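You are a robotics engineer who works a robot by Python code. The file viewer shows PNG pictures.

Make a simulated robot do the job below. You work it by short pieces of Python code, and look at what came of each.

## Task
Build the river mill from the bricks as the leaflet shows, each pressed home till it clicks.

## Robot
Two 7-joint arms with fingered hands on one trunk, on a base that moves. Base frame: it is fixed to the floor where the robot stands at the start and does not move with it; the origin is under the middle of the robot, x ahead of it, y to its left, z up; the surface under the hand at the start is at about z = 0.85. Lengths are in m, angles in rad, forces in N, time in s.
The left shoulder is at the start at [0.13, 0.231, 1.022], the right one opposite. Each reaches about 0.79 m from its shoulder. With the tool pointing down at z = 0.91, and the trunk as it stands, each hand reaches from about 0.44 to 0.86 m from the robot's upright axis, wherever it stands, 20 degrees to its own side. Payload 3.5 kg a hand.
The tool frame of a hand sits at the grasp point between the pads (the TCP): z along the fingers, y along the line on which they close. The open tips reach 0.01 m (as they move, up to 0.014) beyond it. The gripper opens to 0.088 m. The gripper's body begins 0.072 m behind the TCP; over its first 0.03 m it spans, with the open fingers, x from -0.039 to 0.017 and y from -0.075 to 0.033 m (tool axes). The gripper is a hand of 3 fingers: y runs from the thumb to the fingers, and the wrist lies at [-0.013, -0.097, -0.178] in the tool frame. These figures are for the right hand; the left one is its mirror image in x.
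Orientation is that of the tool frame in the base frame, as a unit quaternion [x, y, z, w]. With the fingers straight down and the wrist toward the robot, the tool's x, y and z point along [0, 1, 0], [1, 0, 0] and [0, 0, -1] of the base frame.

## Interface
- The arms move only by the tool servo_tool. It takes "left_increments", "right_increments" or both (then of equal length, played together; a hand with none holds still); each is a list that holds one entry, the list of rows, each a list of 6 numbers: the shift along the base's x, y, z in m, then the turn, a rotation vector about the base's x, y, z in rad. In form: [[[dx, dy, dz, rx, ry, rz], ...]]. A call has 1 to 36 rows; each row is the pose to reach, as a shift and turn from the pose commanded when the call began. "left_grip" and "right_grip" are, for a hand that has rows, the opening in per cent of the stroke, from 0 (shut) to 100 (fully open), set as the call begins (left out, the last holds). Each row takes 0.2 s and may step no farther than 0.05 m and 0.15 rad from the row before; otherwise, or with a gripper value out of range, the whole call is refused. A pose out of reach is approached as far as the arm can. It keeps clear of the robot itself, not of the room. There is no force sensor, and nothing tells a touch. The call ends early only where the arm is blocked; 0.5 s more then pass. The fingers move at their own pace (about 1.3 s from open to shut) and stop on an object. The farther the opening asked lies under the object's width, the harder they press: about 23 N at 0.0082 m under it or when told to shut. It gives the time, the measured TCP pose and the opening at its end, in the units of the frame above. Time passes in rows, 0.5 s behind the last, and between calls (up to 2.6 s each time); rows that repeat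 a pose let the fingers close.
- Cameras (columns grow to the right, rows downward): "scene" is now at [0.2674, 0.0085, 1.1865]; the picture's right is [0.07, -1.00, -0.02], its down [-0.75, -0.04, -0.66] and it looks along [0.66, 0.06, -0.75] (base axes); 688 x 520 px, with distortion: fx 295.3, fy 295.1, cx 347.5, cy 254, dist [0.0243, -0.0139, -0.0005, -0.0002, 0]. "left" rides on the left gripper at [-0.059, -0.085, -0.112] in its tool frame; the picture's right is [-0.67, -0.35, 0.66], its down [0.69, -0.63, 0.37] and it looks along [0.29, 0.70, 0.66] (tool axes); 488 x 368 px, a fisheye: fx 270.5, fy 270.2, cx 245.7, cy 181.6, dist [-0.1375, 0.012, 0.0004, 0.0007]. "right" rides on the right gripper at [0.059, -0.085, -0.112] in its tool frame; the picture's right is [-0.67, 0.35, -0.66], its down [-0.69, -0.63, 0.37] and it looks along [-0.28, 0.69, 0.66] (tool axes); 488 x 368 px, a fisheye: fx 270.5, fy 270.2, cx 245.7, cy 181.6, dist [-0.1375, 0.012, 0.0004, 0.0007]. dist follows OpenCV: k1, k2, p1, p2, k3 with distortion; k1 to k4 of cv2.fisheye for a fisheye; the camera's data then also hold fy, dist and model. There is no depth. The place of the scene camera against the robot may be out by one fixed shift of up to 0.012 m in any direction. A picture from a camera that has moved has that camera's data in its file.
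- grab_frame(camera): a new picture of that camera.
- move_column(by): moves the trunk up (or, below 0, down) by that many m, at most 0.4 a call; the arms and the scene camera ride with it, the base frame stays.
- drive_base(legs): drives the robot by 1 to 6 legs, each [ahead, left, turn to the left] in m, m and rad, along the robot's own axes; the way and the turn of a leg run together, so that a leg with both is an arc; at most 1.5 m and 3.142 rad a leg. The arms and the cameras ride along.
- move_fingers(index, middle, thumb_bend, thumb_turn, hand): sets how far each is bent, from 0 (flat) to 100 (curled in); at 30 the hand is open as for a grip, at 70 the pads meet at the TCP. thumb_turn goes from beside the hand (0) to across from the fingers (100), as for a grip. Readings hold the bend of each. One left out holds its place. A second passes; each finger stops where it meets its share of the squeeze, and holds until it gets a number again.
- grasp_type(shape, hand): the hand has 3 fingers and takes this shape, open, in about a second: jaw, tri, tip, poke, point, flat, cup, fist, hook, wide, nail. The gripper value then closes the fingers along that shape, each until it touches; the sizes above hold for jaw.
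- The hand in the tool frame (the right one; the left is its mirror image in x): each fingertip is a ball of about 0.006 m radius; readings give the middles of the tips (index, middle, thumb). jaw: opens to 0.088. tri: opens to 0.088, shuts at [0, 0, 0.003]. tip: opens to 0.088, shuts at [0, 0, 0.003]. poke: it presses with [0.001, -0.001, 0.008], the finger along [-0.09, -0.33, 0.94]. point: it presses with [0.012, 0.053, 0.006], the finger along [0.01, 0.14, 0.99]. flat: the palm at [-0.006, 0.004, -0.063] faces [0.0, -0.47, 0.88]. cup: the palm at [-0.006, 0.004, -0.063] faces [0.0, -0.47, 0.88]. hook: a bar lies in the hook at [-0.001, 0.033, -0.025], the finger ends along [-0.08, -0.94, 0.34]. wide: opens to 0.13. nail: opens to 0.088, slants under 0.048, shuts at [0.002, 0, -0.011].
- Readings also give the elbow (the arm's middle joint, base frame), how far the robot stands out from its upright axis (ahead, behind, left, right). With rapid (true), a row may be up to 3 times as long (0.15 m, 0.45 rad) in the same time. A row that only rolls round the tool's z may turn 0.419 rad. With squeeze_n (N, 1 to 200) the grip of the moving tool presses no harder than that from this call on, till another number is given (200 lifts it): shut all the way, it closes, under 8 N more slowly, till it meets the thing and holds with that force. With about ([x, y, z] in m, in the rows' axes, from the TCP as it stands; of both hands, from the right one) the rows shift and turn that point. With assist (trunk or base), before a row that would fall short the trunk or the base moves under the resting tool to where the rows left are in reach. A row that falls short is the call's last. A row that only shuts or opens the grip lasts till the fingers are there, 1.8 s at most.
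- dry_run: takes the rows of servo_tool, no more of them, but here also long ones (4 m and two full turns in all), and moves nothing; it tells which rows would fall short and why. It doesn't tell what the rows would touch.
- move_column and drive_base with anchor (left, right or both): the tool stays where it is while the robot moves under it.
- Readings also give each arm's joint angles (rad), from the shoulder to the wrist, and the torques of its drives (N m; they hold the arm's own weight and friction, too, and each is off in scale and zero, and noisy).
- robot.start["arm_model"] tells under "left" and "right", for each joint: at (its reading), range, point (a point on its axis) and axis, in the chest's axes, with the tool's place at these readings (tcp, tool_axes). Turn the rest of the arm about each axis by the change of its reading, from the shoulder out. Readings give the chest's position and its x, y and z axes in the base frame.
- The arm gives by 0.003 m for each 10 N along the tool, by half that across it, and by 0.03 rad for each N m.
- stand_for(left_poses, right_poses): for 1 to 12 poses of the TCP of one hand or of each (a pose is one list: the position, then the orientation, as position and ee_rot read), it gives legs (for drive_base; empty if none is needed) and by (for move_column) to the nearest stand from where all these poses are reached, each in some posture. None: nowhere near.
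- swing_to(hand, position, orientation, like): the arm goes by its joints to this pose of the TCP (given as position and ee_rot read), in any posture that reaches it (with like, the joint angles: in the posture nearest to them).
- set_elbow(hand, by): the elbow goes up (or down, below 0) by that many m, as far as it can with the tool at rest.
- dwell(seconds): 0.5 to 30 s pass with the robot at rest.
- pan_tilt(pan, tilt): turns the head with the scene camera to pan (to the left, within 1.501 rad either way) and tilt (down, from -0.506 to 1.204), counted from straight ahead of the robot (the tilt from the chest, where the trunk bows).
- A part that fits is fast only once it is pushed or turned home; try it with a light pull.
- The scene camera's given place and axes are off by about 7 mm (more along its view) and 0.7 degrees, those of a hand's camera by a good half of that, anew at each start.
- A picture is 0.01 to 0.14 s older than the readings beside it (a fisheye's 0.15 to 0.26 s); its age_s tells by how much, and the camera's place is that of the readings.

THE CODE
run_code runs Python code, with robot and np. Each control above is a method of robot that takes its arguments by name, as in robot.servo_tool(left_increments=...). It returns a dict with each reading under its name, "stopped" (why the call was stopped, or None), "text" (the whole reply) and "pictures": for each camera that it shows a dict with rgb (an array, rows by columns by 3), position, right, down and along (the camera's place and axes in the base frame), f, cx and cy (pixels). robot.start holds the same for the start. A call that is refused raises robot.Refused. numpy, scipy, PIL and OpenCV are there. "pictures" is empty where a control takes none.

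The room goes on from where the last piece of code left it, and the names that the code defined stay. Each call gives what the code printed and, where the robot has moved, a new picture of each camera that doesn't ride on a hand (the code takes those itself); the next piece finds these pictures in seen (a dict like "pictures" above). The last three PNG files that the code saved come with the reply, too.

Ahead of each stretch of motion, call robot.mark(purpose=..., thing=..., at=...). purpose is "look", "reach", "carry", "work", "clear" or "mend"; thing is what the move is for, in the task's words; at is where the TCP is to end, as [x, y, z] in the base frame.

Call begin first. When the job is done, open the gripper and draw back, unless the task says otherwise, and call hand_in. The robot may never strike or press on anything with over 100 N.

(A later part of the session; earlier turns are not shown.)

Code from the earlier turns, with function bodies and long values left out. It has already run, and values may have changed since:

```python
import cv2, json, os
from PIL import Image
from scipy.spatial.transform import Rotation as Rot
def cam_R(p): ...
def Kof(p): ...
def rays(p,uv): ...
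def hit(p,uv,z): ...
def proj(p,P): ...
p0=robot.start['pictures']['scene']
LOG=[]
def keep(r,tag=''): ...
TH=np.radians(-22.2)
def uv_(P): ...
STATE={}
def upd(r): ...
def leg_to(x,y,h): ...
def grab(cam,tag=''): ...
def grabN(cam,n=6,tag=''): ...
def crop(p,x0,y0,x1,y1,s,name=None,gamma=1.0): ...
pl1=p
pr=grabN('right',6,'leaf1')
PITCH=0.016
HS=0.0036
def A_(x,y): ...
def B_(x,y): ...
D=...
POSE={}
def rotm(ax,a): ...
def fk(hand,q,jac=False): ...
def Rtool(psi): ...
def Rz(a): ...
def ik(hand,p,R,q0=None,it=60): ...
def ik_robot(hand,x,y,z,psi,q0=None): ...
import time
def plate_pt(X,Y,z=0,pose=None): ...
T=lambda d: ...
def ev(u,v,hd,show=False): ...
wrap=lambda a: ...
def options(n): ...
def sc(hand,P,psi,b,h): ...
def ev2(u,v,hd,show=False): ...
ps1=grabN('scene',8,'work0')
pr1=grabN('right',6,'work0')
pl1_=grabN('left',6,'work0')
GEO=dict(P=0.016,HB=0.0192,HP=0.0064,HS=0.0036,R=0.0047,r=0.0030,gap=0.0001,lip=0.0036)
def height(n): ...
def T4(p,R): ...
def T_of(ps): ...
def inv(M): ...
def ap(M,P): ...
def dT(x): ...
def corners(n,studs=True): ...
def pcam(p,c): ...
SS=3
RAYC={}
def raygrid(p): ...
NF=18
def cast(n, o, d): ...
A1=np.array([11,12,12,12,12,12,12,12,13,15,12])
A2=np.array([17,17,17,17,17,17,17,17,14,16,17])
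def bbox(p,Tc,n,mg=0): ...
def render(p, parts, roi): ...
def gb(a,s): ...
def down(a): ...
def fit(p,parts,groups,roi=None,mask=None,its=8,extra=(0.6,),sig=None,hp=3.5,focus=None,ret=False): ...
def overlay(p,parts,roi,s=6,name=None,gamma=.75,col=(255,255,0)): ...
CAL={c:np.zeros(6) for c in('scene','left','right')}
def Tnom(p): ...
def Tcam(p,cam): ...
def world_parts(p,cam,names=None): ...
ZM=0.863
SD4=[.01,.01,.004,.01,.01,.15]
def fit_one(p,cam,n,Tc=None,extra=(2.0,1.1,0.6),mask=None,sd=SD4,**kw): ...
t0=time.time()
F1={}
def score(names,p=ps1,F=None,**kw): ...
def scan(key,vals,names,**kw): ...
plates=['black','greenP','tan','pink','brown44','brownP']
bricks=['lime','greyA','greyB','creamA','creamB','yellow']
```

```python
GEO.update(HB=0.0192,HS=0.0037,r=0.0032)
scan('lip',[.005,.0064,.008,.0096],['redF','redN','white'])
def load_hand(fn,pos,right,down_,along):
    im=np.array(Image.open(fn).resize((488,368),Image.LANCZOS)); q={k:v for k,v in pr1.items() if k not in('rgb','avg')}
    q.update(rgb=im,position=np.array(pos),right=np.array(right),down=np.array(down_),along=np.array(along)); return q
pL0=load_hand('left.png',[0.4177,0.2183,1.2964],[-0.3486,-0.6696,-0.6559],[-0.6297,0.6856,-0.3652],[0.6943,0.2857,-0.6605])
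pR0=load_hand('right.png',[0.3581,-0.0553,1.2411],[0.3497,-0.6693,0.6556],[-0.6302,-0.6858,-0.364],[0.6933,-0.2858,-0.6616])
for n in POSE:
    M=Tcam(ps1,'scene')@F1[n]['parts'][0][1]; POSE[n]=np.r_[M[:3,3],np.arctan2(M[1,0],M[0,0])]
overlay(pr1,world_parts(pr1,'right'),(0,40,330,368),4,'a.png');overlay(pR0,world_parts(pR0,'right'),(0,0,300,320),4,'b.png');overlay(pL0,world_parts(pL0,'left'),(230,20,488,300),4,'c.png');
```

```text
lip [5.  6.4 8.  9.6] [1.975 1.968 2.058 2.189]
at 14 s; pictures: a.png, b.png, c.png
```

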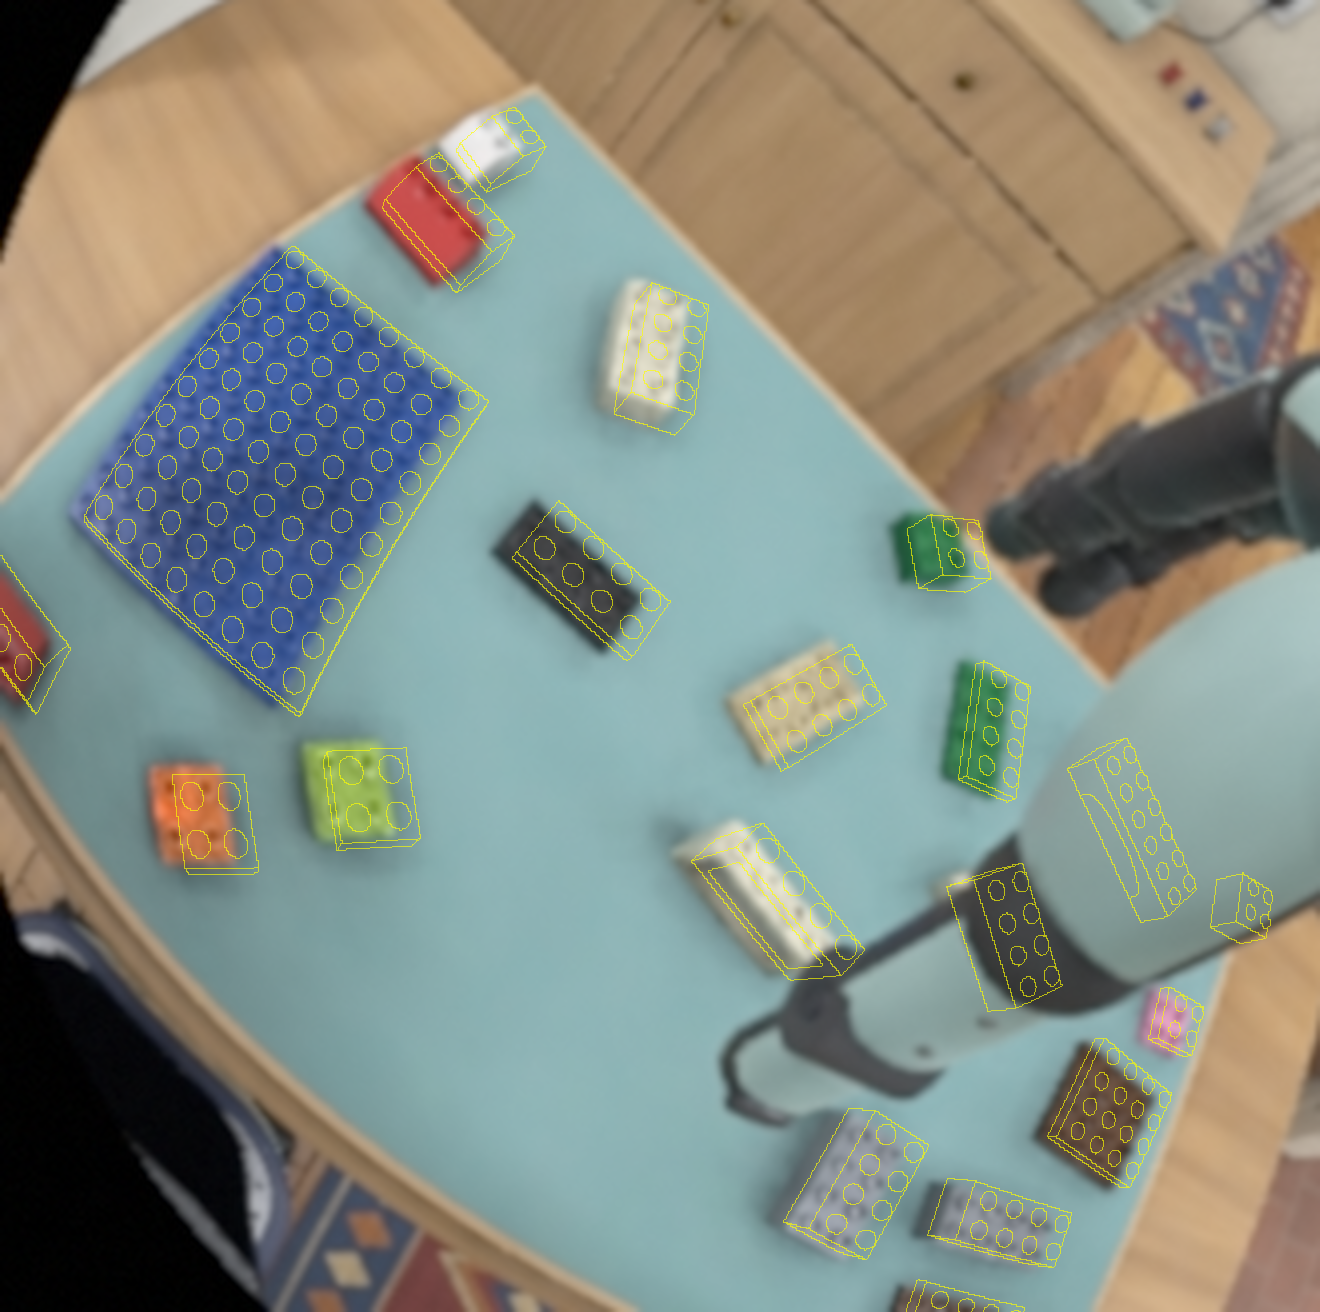

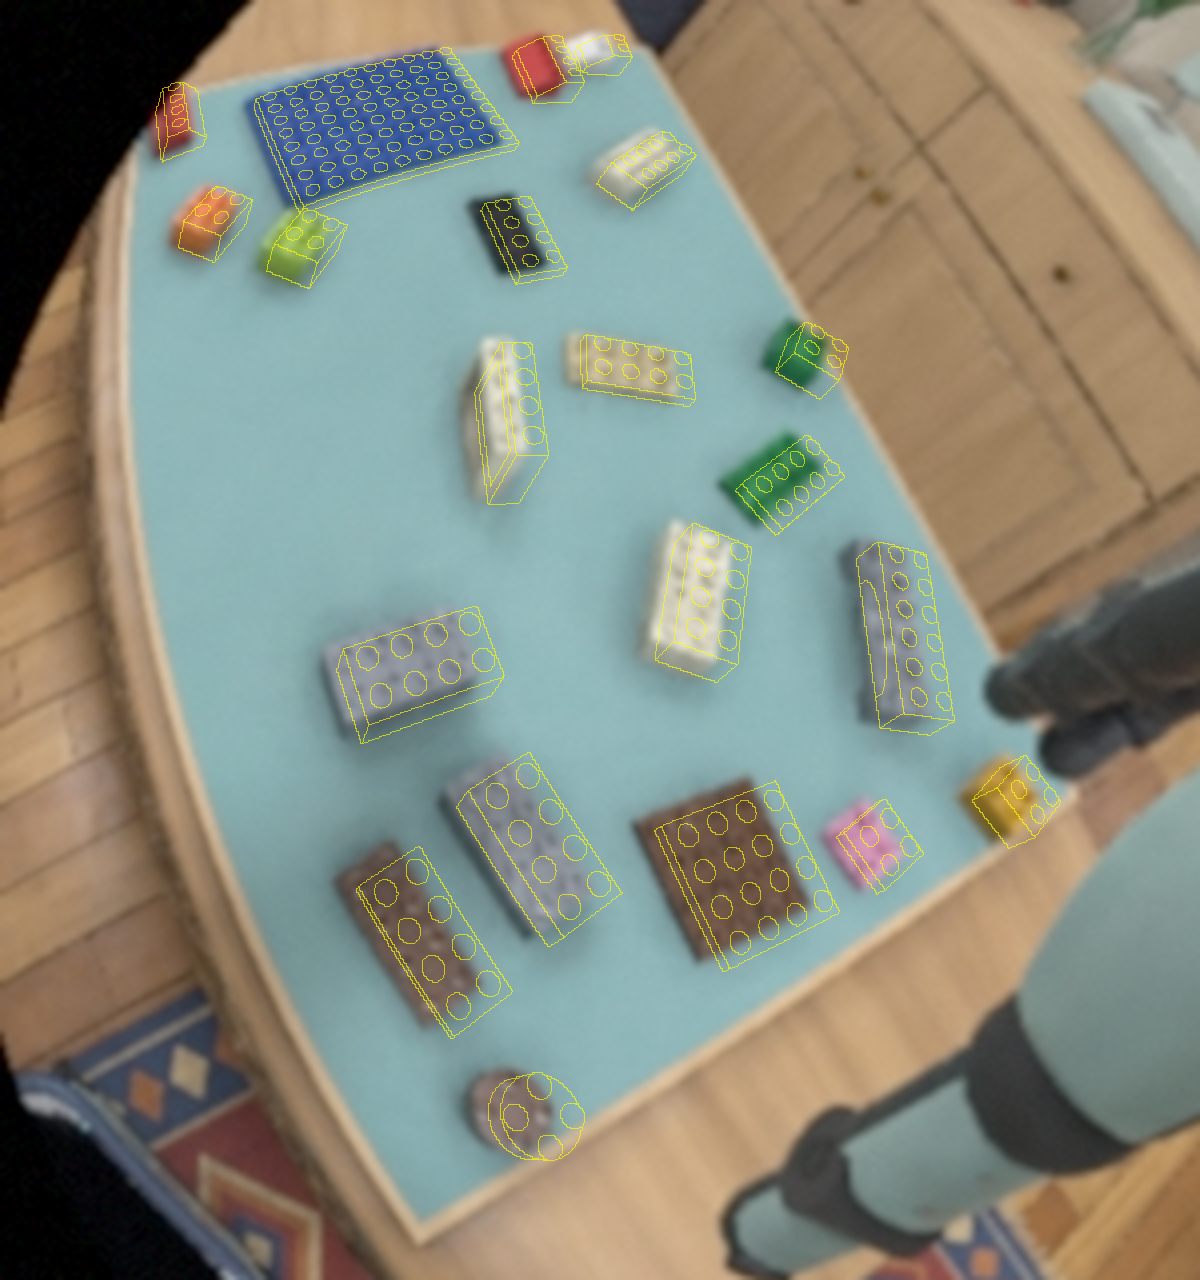

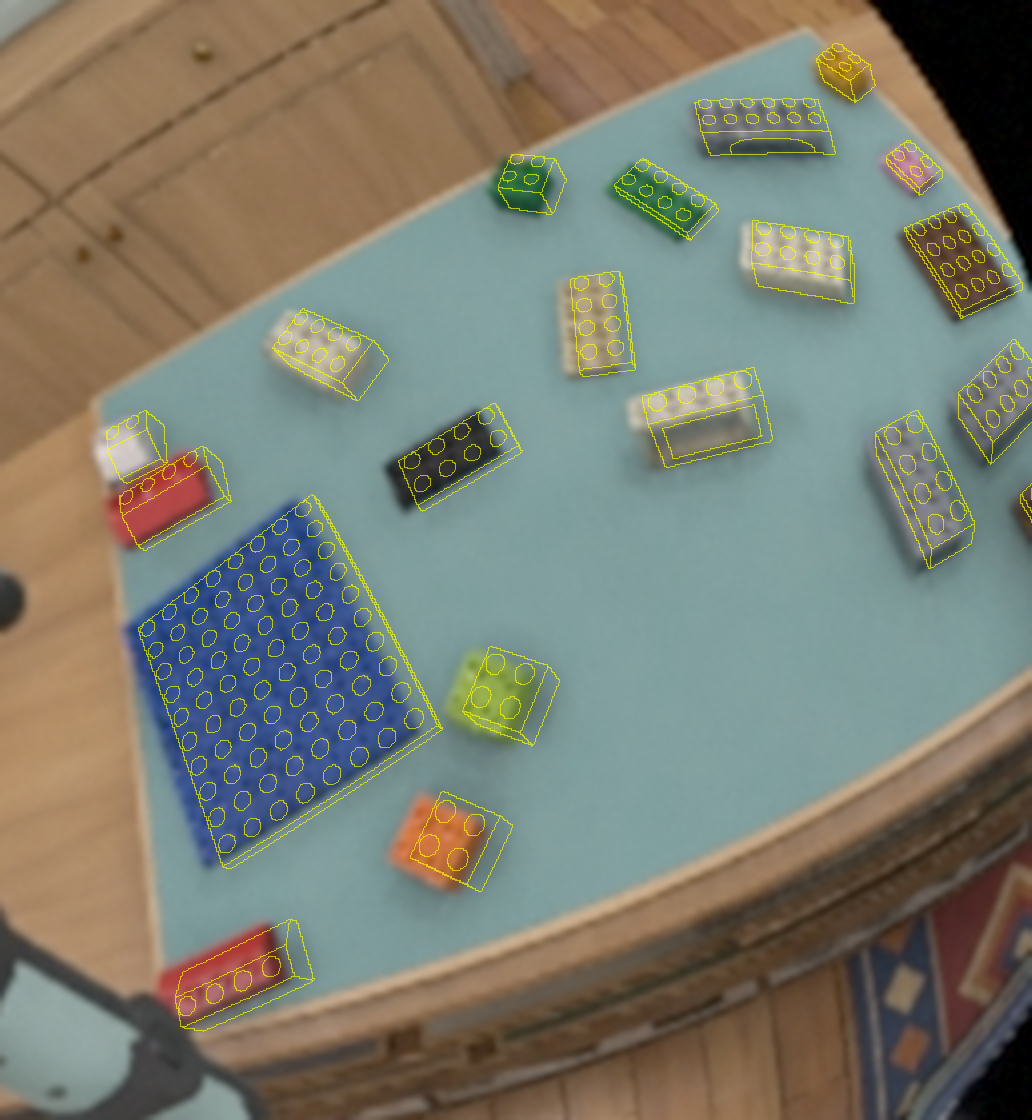

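```python
GEO['lip']=0.006
HPOLY={'open':np.array([(490,340),(520,320),(570,290),(640,262),(670,255),(720,265),(800,310),(880,380),(976,310),(976,736),(790,736),(785,640),(710,495),(640,545),(550,585),(475,605),(460,630),(415,628),(385,645),(360,635),(360,605),(390,580),(410,552),(485,520),(510,490),(540,430),(600,380),(640,355),(545,390),(520,385),(515,362),(495,358)])/2}
def hmask(cam,key='open',dil=7):
    if cam=='scene': return None
    P=HPOLY[key].copy()
    if cam=='left': P[:,0]=np.where(P[:,0]>486,0,482.5-P[:,0])
    m=np.zeros((368,488),np.uint8); cv2.fillPoly(m,[np.round(P).astype(np.int32)],1)
    return cv2.dilate(m,np.ones((dil,dil),np.uint8))==0
def visfrac(p,Tc,n,mask):
    c=corners(n); g=np.array([[a,b,c[4,2]] for a in np.linspace(c[0,0],c[2,0],5) for b in np.linspace(c[0,1],c[2,1],5)]); g=ap(Tc,g)
    if g[:,2].min()<0.01: return 0
    if p['model']=='radial' and np.abs(g[:,:2]/g[:,2:]).max()>2: return 0
    uv=pcam(p,g); H,W=p['rgb'].shape[:2]; ok=(uv[:,0]>2)&(uv[:,0]<W-3)&(uv[:,1]>2)&(uv[:,1]<H-3)
    if p['model']!='radial': ok&=np.hypot(uv[:,0]-p['cx'],uv[:,1]-p['cy'])<250
    if mask is not None: ok[ok]=mask[uv[ok,1].astype(int),uv[ok,0].astype(int)]
    return ok.mean()
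def logT(M): return np.r_[M[:3,3],Rot.from_matrix(M[:3,:3]).as_rotvec()]
def make_obs(p,n,f,sdprior,k=0,sysf=1.0):
    g=f['groups'][k]; Tc=g['T']; Hh=f['H'][6*k:6*k+6,6*k:6*k+6]; pw=1/np.array(sdprior)**2
    Hr=Hh+np.diag(pw)*0.02; Cv=np.linalg.inv(Hr); dstar=Cv@(pw*g['x'])*0.98
    rng=np.linalg.norm(Tc[:3,3]); ray=Tc[:3,:3].T@Tc[:3,3]/rng; mpp=rng/p['f']; half=0.5*np.hypot(*D[n][1:3])*GEO['P']
    Ssys=np.zeros((6,6)); Ssys[:3,:3]=np.eye(3)*(0.2*mpp)**2+np.outer(ray,ray)*(0.25*mpp/half*rng)**2; Ssys[3:,3:]=np.diag(np.array([.5,.5,.25])**2)*(mpp/half)**2
    return dict(T=Tc,d=dstar,L=np.linalg.cholesky(np.linalg.inv(Cv+Ssys*sysf**2)).T,expl=f['expl'])
VIEWS=[]; SHIFT=np.zeros(3)
def Tview(v,cal=None,sh=None,e=None):
    M=Tnom(v['p'])@dT(CAL[v['cam']] if cal is None else cal)
    if v['cam']=='scene': M[:3,3]+=Rz(v['hd'])@(SHIFT if sh is None else sh)
    return M@dT(v['e'] if e is None else e)
def Tcam(p,cam): return Tview(dict(p=p,cam=cam,hd=p.get('hd',STATE['robot x, y, heading'][2]),e=p.get('e',np.zeros(6))))
def add_view(p,cam,hd=None,names=None,mask=None,coarse=True,minvis=0.7,verbose=False,ver=None):
    hd=STATE['robot x, y, heading'][2] if hd is None else hd; p['hd']=hd
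    v=dict(p=p,cam=cam,hd=hd,e=np.zeros(6),obs={},mask=mask); Ti=inv(Tview(v))
    names=[n for n in (names or POSE) if visfrac(p,Ti@T_of(POSE[n]),n,mask)>(minvis if n!='base' else 0.3)]
    if coarse:
        ps=[(n,Ti@T_of(POSE[n])) for n in names[:9]]
        f=fit(p,ps,[dict(idx=list(range(len(ps))),T=np.eye(4),sd=[.008]*3+[.02]*3)],extra=(3.5,2.0),mask=mask,its=5); Ti=f['groups'][0]['T']@Ti
    sd=[.005,.005,.003,.02,.02,.1]
    for n in names:
        f=fit_one(p,cam,n,Ti@T_of(POSE[n]),mask=mask,sd=sd,extra=(1.8,1.0,0.6) if coarse else (1.0,0.6))
        if f is None: continue
        if verbose: print('  ',n,(f['groups'][0]['x']*[1e3,1e3,1e3,57.3,57.3,57.3]).round(1),f"{f['expl']:.2f}")
        if f['expl']>0.6: v['obs'][n+VER.get(n,'')]=make_obs(p,n,f,sd)
    VIEWS.append(v); return v
VER={}; OLD={}
def BA(verbose=True):
    global SHIFT,ZM
    keys=sorted({k for v in VIEWS for k in v['obs']}); cams=['scene','left','right']
    cur={n+VER.get(n,''):n for n in POSE}
    P0=[(POSE[cur[k]] if k in cur else OLD[k])[[0,1,3]] for k in keys]
    x0=np.r_[np.concatenate([CAL[c] for c in cams]),SHIFT,ZM,np.ravel(P0),np.concatenate([v['e'] for v in VIEWS])]; o1=22; o2=22+3*len(keys)
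    csd=np.r_[[.004,.004,.006]+[.008]*3,([.0025]*3+[.005]*3)*2,[.005]*3]
    esd=lambda v: np.array([.0003]*3+[.001]*3)*v.get('loose',1)
    def rv(x,i):
        v=VIEWS[i]; c=cams.index(v['cam']); e=x[o2+6*i:o2+6*i+6]; Ti=inv(Tview(v,x[6*c:6*c+6],x[18:21],e)); out=[e/esd(v)]
        if v['obs']:
            Ms=[]
            for k,o in v['obs'].items():
                j=o1+3*keys.index(k); Ms.append(inv(o['T'])@Ti@T4([x[j],x[j+1],x[21]],Rz(x[j+2])))
            Ms=np.array(Ms); r=np.c_[Ms[:,:3,3],Rot.from_matrix(Ms[:,:3,:3]).as_rotvec()]
            out+=[o['L']@(ri-o['d']) for ri,o in zip(r,v['obs'].values())]
        return np.concatenate(out)
    x=x0.copy()
    for it in range(5):
        Hh=np.zeros((len(x),len(x))); g=np.zeros(len(x)); Hh[range(21),range(21)]=1/csd**2; g[:21]=-x[:21]/csd**2
        for i,v in enumerate(VIEWS):
            c=cams.index(v['cam']); ix=list(range(6*c,6*c+6))+[18,19,20,21]+list(range(o2+6*i,o2+6*i+6)); r=rv(x,i); J=np.zeros((len(r),len(x)))
            for j in ix: y=x.copy(); y[j]+=1e-6; J[:,j]=(rv(y,i)-r)/1e-6
            for a in range(3):
                y=x.copy(); y[o1+a:o2:3]+=1e-6; dr=(rv(y,i)-r)/1e-6
                for m,k in enumerate(v['obs']): J[6+6*m:12+6*m,o1+3*keys.index(k)+a]=dr[6+6*m:12+6*m]
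            chi=(r.reshape(-1,6)**2).mean(1); w=np.repeat(1/(1+chi/3) if it else 1/np.sqrt(1+chi/30),6); w[:6]=1; v['chi']=chi
            Hh+=J.T@(J*w[:,None]); g-=J.T@(w*r)
        x+=np.linalg.solve(Hh+1e-3*np.eye(len(x)),g)
    Cv=np.linalg.inv(Hh+1e-3*np.eye(len(x))); sd=np.sqrt(np.diag(Cv)); u=np.array([1e3]*3+[57.3]*3)
    for c,cam in enumerate(cams):
        CAL[cam]=x[6*c:6*c+6].copy()
        if verbose: print(cam,(CAL[cam]*u).round(2),'+-',(sd[6*c:6*c+6]*u).round(2))
    SHIFT=x[18:21].copy(); ZM=x[21]
    for j,k in enumerate(keys):
        ps=np.array([x[o1+3*j],x[o1+3*j+1],ZM,x[o1+3*j+2]])
        if k in cur: POSE[cur[k]]=ps
        else: OLD[k]=ps
    for i,v in enumerate(VIEWS):
        v['e']=x[o2+6*i:o2+6*i+6].copy(); v['p']['e']=v['e']
        if verbose and i>=len(VIEWS)-8: print(' view',i,v['cam'],len(v['obs']),'e',(v['e']*u).round(2),'chi med %.1f'%np.median(v['chi'][1:]),[k for k,c in zip(v['obs'],v['chi'][1:]) if c>6])
    if verbose: print('shift',(SHIFT*1e3).round(2),'ZM %.4f +- %.4f'%(ZM,sd[21]))
t0=time.time()
add_view(p0,'scene',0.0); add_view(ps1,'scene'); add_view(LOG[1]['p'],'scene',0.0)
add_view(pR0,'right',0,mask=hmask('right')); add_view(pL0,'left',0,mask=hmask('left'))
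add_view(pr1,'right',mask=hmask('right')); add_view(pl1_,'left',mask=hmask('left')); add_view(pr,'right',mask=hmask('right'))
print(time.time()-t0); BA()
```

```text
69.48823547363281
scene [ 2.04  9.22 -5.03 -0.28  0.2   0.17] +- [0.96 1.17 2.4  0.05 0.06 0.06]
left [ 1.66  4.29 -1.63 -0.21  0.38 -0.15] +- [1.55 1.43 1.54 0.1  0.1  0.09]
right [ 1.92 -0.37  0.31 -0.18 -0.    0.09] +- [1.51 1.36 1.43 0.07 0.08 0.06]
 view 0 scene 21 e [ 0.11  0.42 -0.77 -0.02  0.01  0.03] chi med 0.2 []
 view 1 scene 20 e [-0.23  0.07 -0.14 -0.01 -0.04  0.03] chi med 0.2 []
 view 2 scene 20 e [ 0.14 -0.44  0.9   0.03  0.04 -0.05] chi med 0.6 []
 view 3 right 20 e [ 0.01 -0.18 -0.32  0.01 -0.03  0.06] chi med 0.5 []
 view 4 left 19 e [ 0.06  0.06 -0.09  0.01  0.05 -0.02] chi med 0.3 []
 view 5 right 13 e [-0.01  0.31  0.25 -0.07  0.01  0.01] chi med 0.4 []
 view 6 left 7 e [-0.04  0.    0.07 -0.01 -0.03  0.01] chi med 0.8 []
 view 7 right 11 e [ 0.02 -0.13  0.07  0.06  0.02 -0.07] chi med 0.5 []
shift [6.65 7.58 1.69] ZM 0.8589 +- 0.0018
at 14 s; pictures: none, as the robot has not moved
```

```python
def Ttool(hand,st=None):
    st=st or STATE; return T4(st[hand+'_position'],Rot.from_quat(st[hand+'_ee_rot']).as_matrix())
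# nominal camera in the tool frame
for hand,p in(('right',pr1),('left',pl1_)):
    print(hand,inv(Ttool(hand))@Tnom(p))
def ball_overlay(p,hand,roi,s,name=None,st=None,im=None):
    st=st or STATE; x0,y0,x1,y1=roi; im=crop(p,x0,y0,x1,y1,s,None,.55) if im is None else im
    Ti=inv(Tnom(p)@dT(CAL[hand]))@Ttool(hand,st)
    for c in st[hand+'_fingertips']:
        c=ap(Ti,c); d=c/np.linalg.norm(c); a=np.cross(d,[0,1,0]); a/=np.linalg.norm(a); b=np.cross(d,a); t=np.linspace(0,6.28,40)[:,None]
        uv=(pcam(p,c+0.006*(np.cos(t)*a+np.sin(t)*b))-[x0,y0]+.5)*s-.5
        cv2.polylines(im,[np.round(uv).astype(np.int32)],True,(255,0,0),1)
    if name: Image.fromarray(im).save(name)
    return im
ball_overlay(pr1,'right',(165,120,345,335),6,'a.png'); ball_overlay(pl1_,'left',(140,120,320,335),6,'b.png');
crop(pl1,500,20,688,290,5,'c.png',.6);
```

```text
right [[-0.6694 -0.686  -0.2853  0.0577]
 [ 0.3486 -0.6291  0.6947 -0.0846]
 [-0.6561  0.3656  0.6602 -0.113 ]
 [ 0.      0.      0.      1.    ]]
left [[-0.6692  0.6866  0.284  -0.0589]
 [-0.3504 -0.6287  0.6943 -0.0867]
 [ 0.6553  0.3651  0.6613 -0.1142]
 [ 0.      0.      0.      1.    ]]
at 14 s; pictures: a.png, b.png, c.png
```

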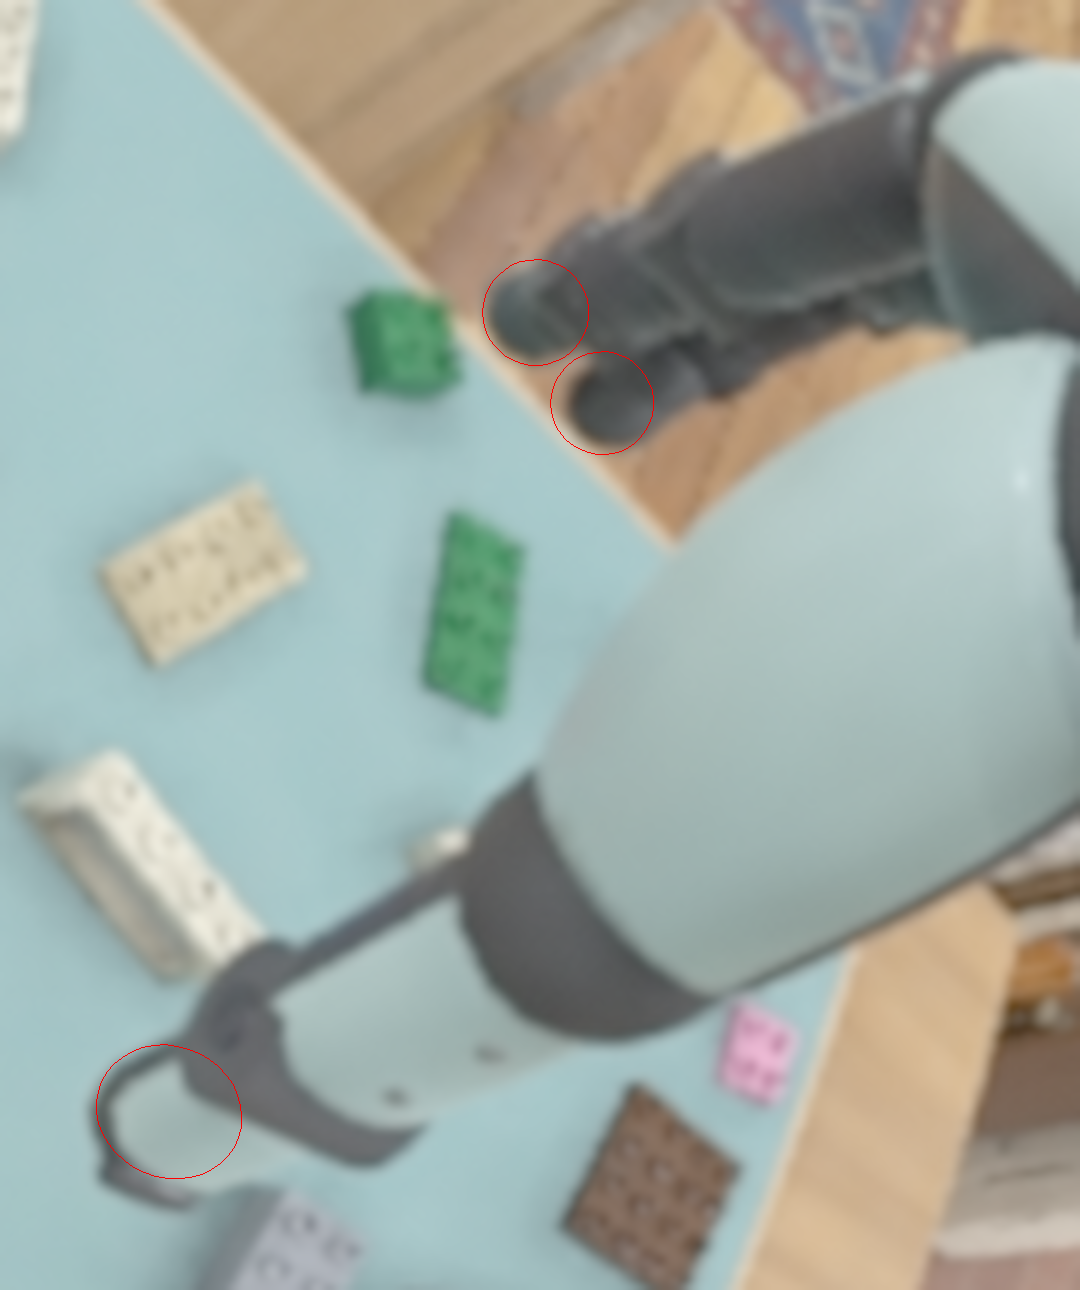

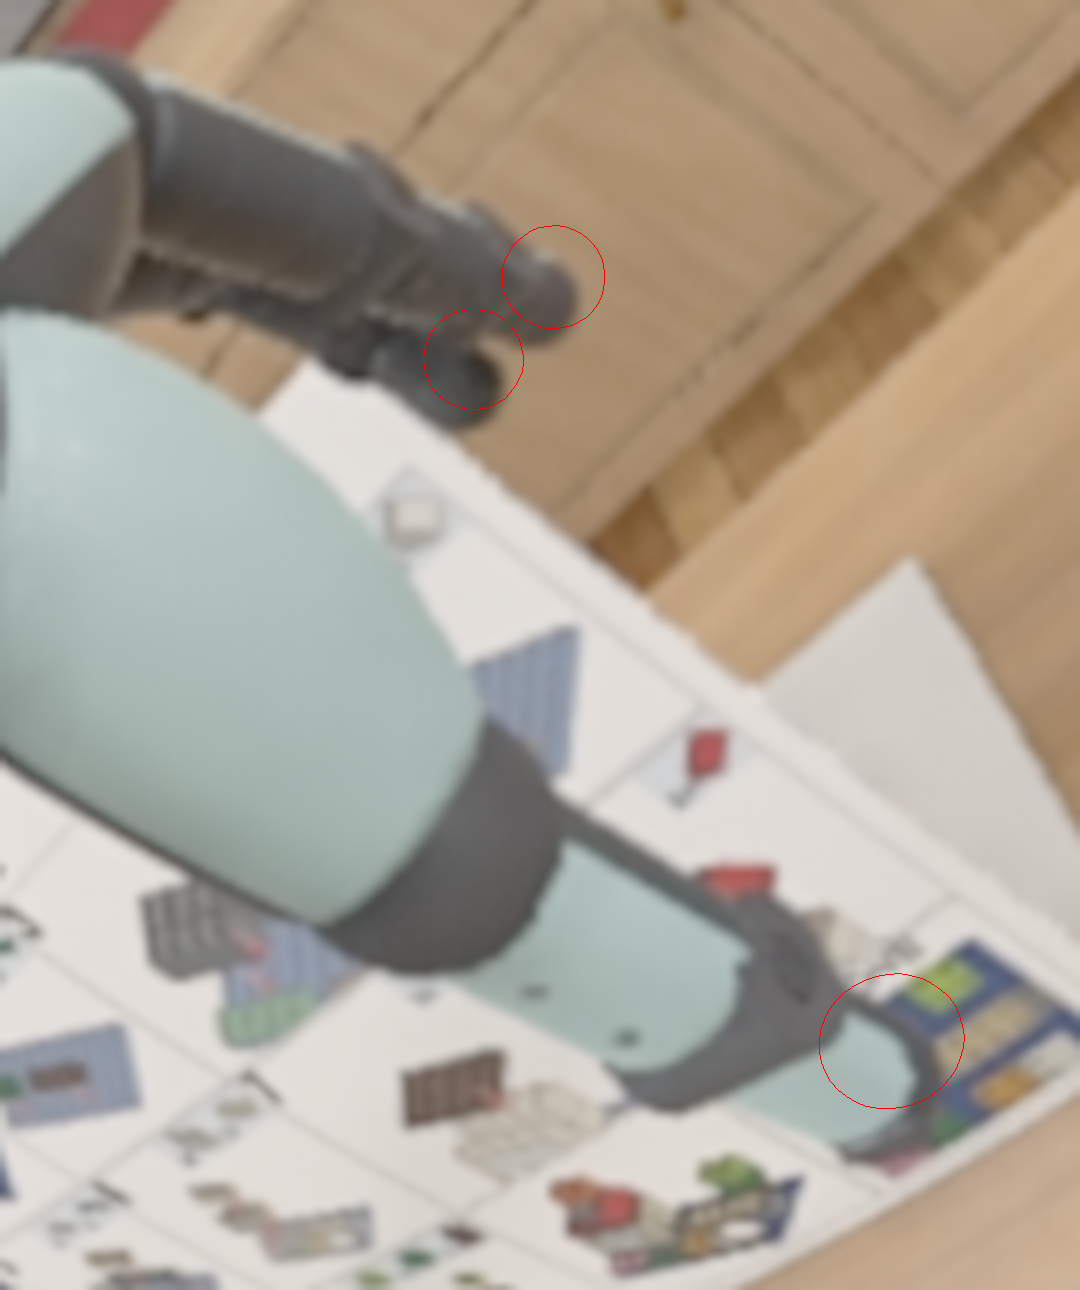

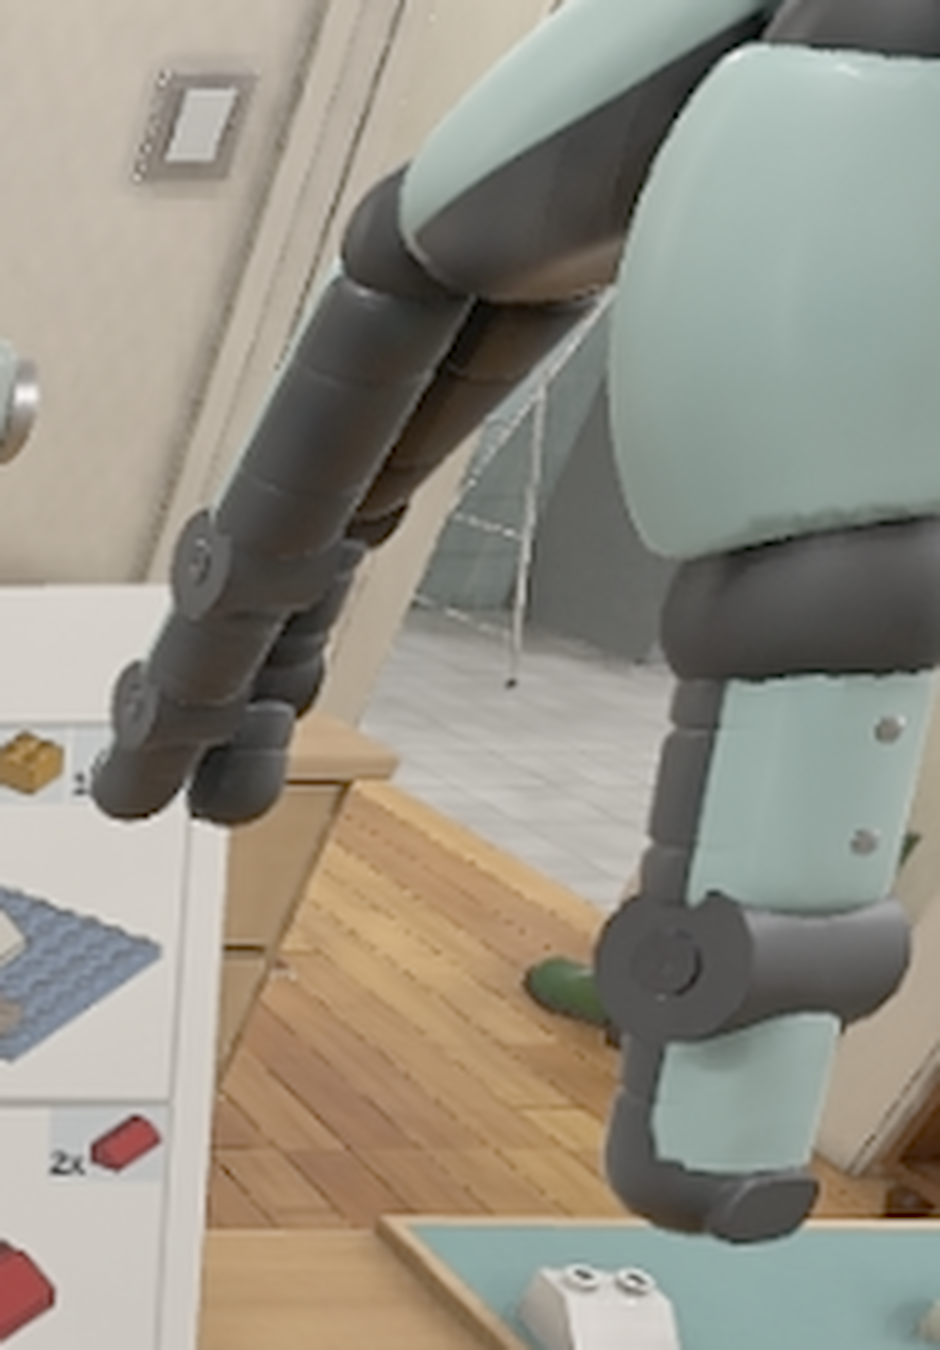

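```python
for L in LOG:
    if L['cam']!='scene': print(L['tag'],L['cam'],logT(inv(Ttool(L['cam'],L['r']))@Tnom(L['p'])))
print('start',logT(inv(Ttool('right',robot.start))@Tnom(pR0)),logT(inv(Ttool('left',robot.start))@Tnom(pL0)))
r=robot.grab_frame(camera='right'); print(r['text'],r['taken'])
print(repr(STATE['right_ee_rot']),repr(r['pictures']['right']['position'].tolist()))
print([m for m in dir(robot) if not m.startswith('_')])
```

```text
start right [ 0.0589 -0.0872 -0.1124 -0.7249  0.8175  2.2833]
start left [-0.0591 -0.0858 -0.1139 -0.7284 -0.8182 -2.2816]
leaf1 right [ 0.0584 -0.0853 -0.1121 -0.725   0.8154  2.2837]
work0 right [ 0.0577 -0.0846 -0.113  -0.7261  0.8179  2.2822]
work0 left [-0.0589 -0.0867 -0.1142 -0.7242 -0.8168 -2.2816]
start [ 0.0589 -0.0872 -0.1124 -0.7249  0.8175  2.2833] [-0.0591 -0.0858 -0.1139 -0.7284 -0.8182 -2.2816]
taken 
[0.826, 0.563, -0.001, -0.001] [0.5595, 0.2556, 1.2395]
['Refused', 'start']
at 14 s; pictures: none, as the robot has not moved
```

```python
TTC={'right':T4([0.0587,-0.0853,-0.1122],Rot.from_rotvec([-0.7253,0.8169,2.2831]).as_matrix()),'left':T4([-0.059,-0.0856,-0.1127],Rot.from_rotvec([-0.7258,-0.8172,-2.2822]).as_matrix())}
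TIPOBS={'right':[(robot.start['right_fingertips'][0],(165+537.5/6-.5,120+312.5/6-.5)),(robot.start['right_fingertips'][1],(165+612.5/6-.5,120+400.5/6-.5))],
        'left':[(robot.start['left_fingertips'][0],(140+533.5/6-.5,120+298.5/6-.5)),(robot.start['left_fingertips'][1],(140+457.5/6-.5,120+382.5/6-.5))]}
def tipres(hand,cal):
    Ti=inv(TTC[hand]@dT(cal)); return np.concatenate([(pcam(pr1,ap(Ti,c))[0]-uv)/1.2 for c,uv in TIPOBS[hand]])
ZOBS=[]
def BA(verbose=True,nshow=4):
    global SHIFT,ZM
    keys=sorted({k for v in VIEWS for k in v['obs']}); cams=['scene','left','right']
    cur={n+VER.get(n,''):n for n in POSE}
    P0=[(POSE[cur[k]] if k in cur else OLD[k])[[0,1,3]] for k in keys]
    x0=np.r_[np.concatenate([CAL[c] for c in cams]),SHIFT,ZM,np.ravel(P0),np.concatenate([v['e'] for v in VIEWS])]; o1=22; o2=22+3*len(keys)
    csd=np.r_[[.004,.004,.006]+[.008]*3,([.0025]*3+[.005]*3)*2,[.005]*3]
    esd=lambda v: np.array([.0006]*3+[.0012]*3)*v.get('loose',1)
    def rv(x,i):
        v=VIEWS[i]; c=cams.index(v['cam']); e=x[o2+6*i:o2+6*i+6]; Ti=inv(Tview(v,x[6*c:6*c+6],x[18:21],e)); out=[e/esd(v)]
        if v['obs']:
            Ms=[]
            for k,o in v['obs'].items():
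                j=o1+3*keys.index(k); Ms.append(inv(o['T'])@Ti@T4([x[j],x[j+1],x[21]],Rz(x[j+2])))
            Ms=np.array(Ms); r=np.c_[Ms[:,:3,3],Rot.from_matrix(Ms[:,:3,:3]).as_rotvec()]
            out+=[o['L']@(ri-o['d']) for ri,o in zip(r,v['obs'].values())]
        return np.concatenate(out)
    x=x0.copy()
    for it in range(4):
        Hh=np.zeros((len(x),len(x))); g=np.zeros(len(x)); Hh[range(21),range(21)]=1/csd**2; g[:21]=-x[:21]/csd**2
        for z,s in ZOBS: Hh[21,21]+=1/s**2; g[21]+=(z-x[21])/s**2
        for c in (1,2):
            sl=slice(6*c,6*c+6); r=tipres(cams[c],x[sl]); J=np.array([(tipres(cams[c],x[sl]+1e-6*e)-r)/1e-6 for e in np.eye(6)]).T
            Hh[sl,sl]+=J.T@J; g[sl]-=J.T@r
        for i,v in enumerate(VIEWS):
            c=cams.index(v['cam']); ix=list(range(6*c,6*c+6))+[18,19,20,21]+list(range(o2+6*i,o2+6*i+6)); r=rv(x,i); J=np.zeros((len(r),len(x)))
            for j in ix: y=x.copy(); y[j]+=1e-6; J[:,j]=(rv(y,i)-r)/1e-6
            for a in range(3):
                y=x.copy(); y[o1+a:o2:3]+=1e-6; dr=(rv(y,i)-r)/1e-6
                for m,k in enumerate(v['obs']): J[6+6*m:12+6*m,o1+3*keys.index(k)+a]=dr[6+6*m:12+6*m]
            chi=(r.reshape(-1,6)**2).mean(1); w=np.repeat(1/(1+chi/3) if it else 1/np.sqrt(1+chi/30),6); w[:6]=1; v['chi']=chi
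            Hh+=J.T@(J*w[:,None]); g-=J.T@(w*r)
        x+=np.linalg.solve(Hh+1e-3*np.eye(len(x)),g)
    Cv=np.linalg.inv(Hh+1e-3*np.eye(len(x))); sd=np.sqrt(np.diag(Cv)); u=np.array([1e3]*3+[57.3]*3)
    for c,cam in enumerate(cams):
        CAL[cam]=x[6*c:6*c+6].copy()
        if verbose: print(cam,(CAL[cam]*u).round(2),'+-',(sd[6*c:6*c+6]*u).round(2))
    SHIFT=x[18:21].copy(); ZM=x[21]
    for j,k in enumerate(keys):
        ps=np.array([x[o1+3*j],x[o1+3*j+1],ZM,x[o1+3*j+2]])
        if k in cur: POSE[cur[k]]=ps
        else: OLD[k]=ps
    for i,v in enumerate(VIEWS):
        v['e']=x[o2+6*i:o2+6*i+6].copy(); v['p']['e']=v['e']
        if i>=len(VIEWS)-nshow: print(' view',i,v['cam'],len(v['obs']),'e',(v['e']*u).round(2),'chi med %.1f'%np.median(np.r_[v['chi'][1:]]),[k for k,c in zip(v['obs'],v['chi'][1:]) if c>6])
    print('shift',(SHIFT*1e3).round(2),'ZM %.4f +- %.4f'%(ZM,sd[21]))
BA(nshow=8); print(tipres('right',CAL['right']),tipres('left',CAL['left']))
hd=STATE['robot x, y, heading'][2]
CMD={h:T4(STATE[h+'_position'],Rtool(hd)) for h in('left','right')}
def yaw_of(M): return np.arctan2(M[1,1],M[0,1])
def pose(p,psi): return T4(p,Rtool(psi))
from scipy.interpolate import PchipInterpolator
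from scipy.ndimage import gaussian_filter1d
def path(M0,wps,v=0.042,w=0.13,blend=0.012,acc=0.014,endv=0.003):
    """smooth rows through way points (4x4 poses)"""
    Ms=[M0]+list(wps); X=np.array([np.r_[M[:3,3]-M0[:3,3],Rot.from_matrix(M[:3,:3]@M0[:3,:3].T).as_rotvec()] for M in Ms])
    k=v/w; met=lambda d: np.maximum(np.linalg.norm(d[:,:3],axis=1),k*np.linalg.norm(d[:,3:],axis=1))
    s=np.r_[0,np.cumsum(met(np.diff(X,axis=0))+1e-7)]; ss=np.linspace(0,s[-1],max(int(s[-1]/0.0005),8)); Y=np.array([np.interp(ss,s,X[:,j]) for j in range(6)]).T
    if len(wps)>1 and blend>0:
        n=len(Y); Z=np.vstack([2*Y[0]-Y[:0:-1],Y,2*Y[-1]-Y[-2::-1]]); Y=gaussian_filter1d(Z,min(blend,s[-1]/6)/(ss[1]-ss[0]),axis=0,mode='nearest')[n-1:2*n-1]; Y[0]=X[0];Y[-1]=X[-1]
    s=np.r_[0,np.cumsum(met(np.diff(Y,axis=0))+1e-9)]; L=s[-1]
    for N in range(1,200):
        i=np.arange(N); st=np.minimum(v,np.minimum(acc*(i+0.8),endv+acc*0.7*(N-1-i)))
        if st.sum()>=L: break
    t=np.cumsum(st)*L/st.sum()
    return np.array([np.interp(t,s,Y[:,j]) for j in range(6)]).T
def apply_row(M,row): return T4(M[:3,3]+row[:3],Rot.from_rotvec(row[3:]).as_matrix()@M[:3,:3])
def rebase(rows,r0): return np.array([np.r_[r[:3]-r0[:3],(Rot.from_rotvec(r[3:])*Rot.from_rotvec(r0[3:]).inv()).as_rotvec()] for r in rows])
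def dry(hand,wps,M0=None):
    M0=CMD[hand]; rows=[np.r_[M[:3,3]-M0[:3,3],Rot.from_matrix(M[:3,:3]@M0[:3,:3].T).as_rotvec()].tolist() for M in wps]
    return robot.dry_run(**{hand+'_increments':[rows]})
def err(hand):
    M=Ttool(hand); return np.r_[(M[:3,3]-CMD[hand][:3,3])*1e3,np.degrees(Rot.from_matrix(M[:3,:3]@CMD[hand][:3,:3].T).as_rotvec())]
HIST=[]; GRIP={'left':100,'right':100}; TIPS={'left':[],'right':[]}
def play(hand,rows,grip=None,quiet=False,**kw):
    rows=np.array(rows,float).reshape(-1,6)
    while len(rows):
        now,rest=rows[:36],rows[36:]; a={hand+'_increments':[now.tolist()]}
        if grip is not None: a[hand+'_grip']=float(grip); GRIP[hand]=grip
        r=upd(robot.servo_tool(**a,**kw)); CMD[hand]=apply_row(CMD[hand],now[-1]); HIST.append((hand,CMD[hand].copy(),dict(STATE)))
        TIPS[hand].append((GRIP[hand],STATE[hand+'_shape'],STATE[hand+'_finger_gap'],STATE[hand+'_fingertips']))
        if r['stopped']: print('STOPPED',r['stopped'],r['text']); raise RuntimeError('stopped')
        rows=rebase(rest,now[-1]) if len(rest) else []
    if not quiet: print(f"t{STATE['t']} {hand} cmd",CMD[hand][:3,3],f"psi {np.degrees(wrap(yaw_of(CMD[hand])-TH)):.1f} err",err(hand).round(2),'gap',STATE[hand+'_finger_gap'],'elbow z',STATE[hand+'_elbow'][2])
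    return r
def go(hand,wps,grip=None,hold=0,sq=None,quiet=False,**kw):
    rows=path(CMD[hand],wps,**kw); rows=np.vstack([rows]+[rows[-1:]]*hold)
    return play(hand,rows,grip,quiet,**({'squeeze_n':sq} if sq else {}))
g=POSE['greenP']; t=plate_pt(2,1)
for a,b in((g[3],POSE['base'][3]+np.pi),(g[3]-np.pi/2,POSE['base'][3]+np.pi/2)):
    print(np.degrees(wrap(np.array([a,b])-TH)))
    r=dry('right',[pose(g[:3]+[0,0,.06],a),pose(g[:3]+[0,0,.012],a),pose(g[:3]+[0,0,.08],a),pose(t+[0,0,.08],b),pose(t+[0,0,.012],b)]); print(r['text'])
```

```text
scene [ 1.77  8.55 -2.52 -0.28  0.15  0.14] +- [1.22 1.44 2.83 0.06 0.07 0.07]
left [ 2.99  1.99 -1.13 -0.25  0.36 -0.14] +- [0.66 0.65 1.26 0.1  0.1  0.09]
right [ 3.03 -0.3   1.83 -0.2  -0.02  0.06] +- [0.6  0.59 1.13 0.08 0.08 0.07]
 view 0 scene 21 e [ 0.37  0.84 -1.32 -0.02  0.05  0.03] chi med 0.1 []
 view 1 scene 20 e [-0.74  0.1  -0.24 -0.01 -0.03  0.03] chi med 0.2 []
 view 2 scene 20 e [ 0.41 -0.75  1.54  0.03 -0.02 -0.06] chi med 0.5 []
 view 3 right 20 e [ 0.28 -0.11 -0.72 -0.02 -0.01  0.04] chi med 0.4 []
 view 4 left 19 e [ 0.11  0.36 -0.3  -0.    0.05 -0.03] chi med 0.3 []
 view 5 right 13 e [ 0.01  0.56  0.62 -0.04  0.01  0.03] chi med 0.4 []
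 view 6 left 7 e [-0.23  0.18  0.22 -0.03 -0.04  0.02] chi med 0.7 []
 view 7 right 11 e [-0.03 -0.27  0.2   0.04  0.01 -0.07] chi med 0.5 []
shift [5.87 5.58 2.74] ZM 0.8585 +- 0.0009
[ 0.4567 -0.472  -0.6523  0.0196] [ 0.6547 -0.3888  0.0184 -0.6202]
[18.8002 11.7499]
right hand would fall short: row 1, 3 (row 1: joint 7 at its end (1 is at the shoulder); short by 0.006 m and 0.0 rad; another posture of the arm reaches the last pose; with assist the robot looks for a place from which the rows are in reach)
right fingertips at the last pose, as now bent (base frame): [[0.85, 0.349, 0.877], [0.848, 0.335, 0.876], [0.751, 0.362, 0.878]]
[-71.1998 -78.2501]
right hand would fall short: row 4, 5 (row 4: the arm would meet the robot's body; short by 0.088 m and 0.035 rad; no clear posture reaches the last pose from here; it does with the base 0.071 m ahead and 0.071 to the left; it does with the tool turned by [0.157, -0.209, 0.0] rad about the base axes; with assist the robot looks for a place from which the rows are in reach)
right fingertips at the last pose, as now bent (base frame): [[0.797, 0.304, 0.877], [0.783, 0.305, 0.876], [0.81, 0.402, 0.878]]
at 14 s; pictures: scene
```

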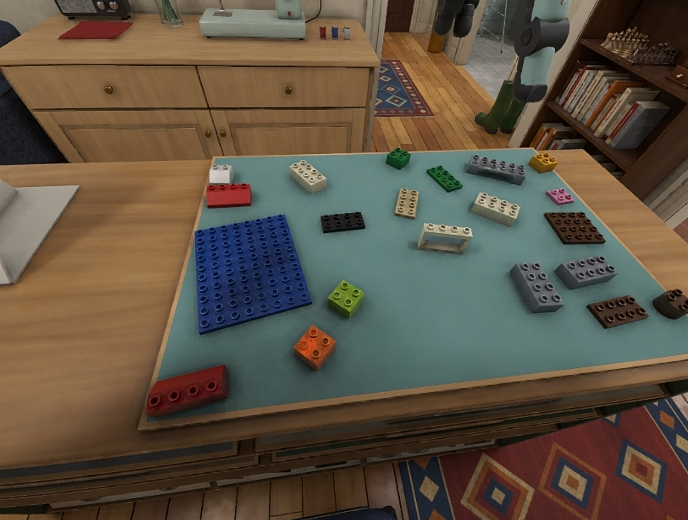

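```python
def dryp(hand,wps,show=True,**kw):
    rows=path(CMD[hand],wps,**kw)
    if len(rows)>36: rows=rows[np.linspace(0,len(rows)-1,36).round().astype(int)]
    r=robot.dry_run(**{hand+'_increments':[rows.tolist()]}); t=r['text'].split('\n')[0]
    if show: print(len(rows),'rows:',t)
    return t
g=POSE['greenP']; a=g[3]
for h in(0.02,0.03,0.04,0.05):
    print(h,end=' '); dryp('right',[pose(g[:3]+[-.02,.02,.1],a-0.12),pose(g[:3]+[0,0,h],a),pose(g[:3]+[0,0,.012],a)])
print(uv_(g[:3]))
```

```text
0.02 13 rows: every row is in reach
0.03 13 rows: every row is in reach
0.04 13 rows: every row is in reach
0.05 13 rows: every row is in reach
[[0.7362 0.2476 0.8585]]
at 14 s; pictures: scene
```

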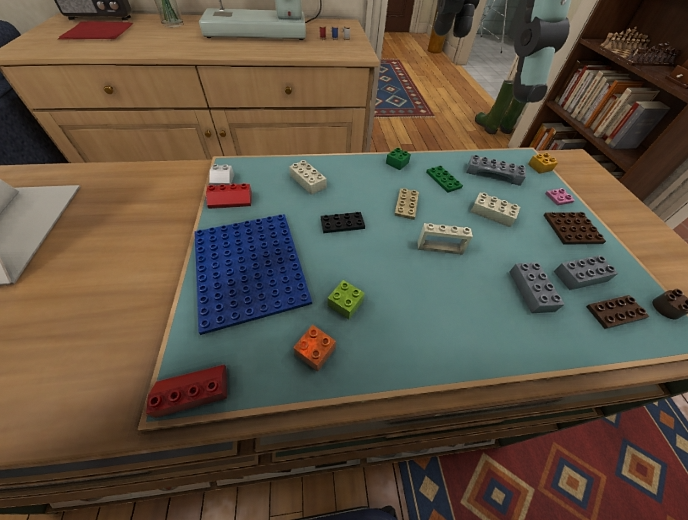

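```python
L3=lambda p:[float(x) for x in np.asarray(p)[:3]]
robot.mark(purpose="reach",thing="green 2x4 plate",at=L3(g[:3]+[0,0,.012]))
go('right',[pose(g[:3]+[-.02,.02,.1],a-0.12),pose(g[:3]+[0,0,.04],a)],grip=84)
print(STATE['right_fingertips'],STATE['right_joint angles'],STATE['chest position'])
pr=grabN('right',5,'greenP hover'); ps=grabN('scene',4,'greenP hover')
overlay(pr,world_parts(pr,'right'),(0,0,488,368),3,'a.png')
crop(ps,360,60,600,260,5,'b.png',.7);
print(logT(inv(Ttool('right'))@Tnom(pr)))
```

```text
t17.3 right cmd [ 0.7751 -0.0489  0.8985] psi 18.8 err [-2.82  0.54  3.   -0.24  0.09 -0.09] gap 0.0722 elbow z 1.1125
[[0.0048, 0.0434, 0.0026], [-0.0096, 0.0422, 0.0028], [-0.0008, -0.0443, 0.0019]] [2.091, 1.347, -1.714, 1.581, -1.744, 0.965, -2.99] [0.3135, 0.4123, 1.0076]
[ 0.0583 -0.085  -0.1113 -0.7264  0.8174  2.2828]
at 17 s; pictures: scene, a.png, b.png
```

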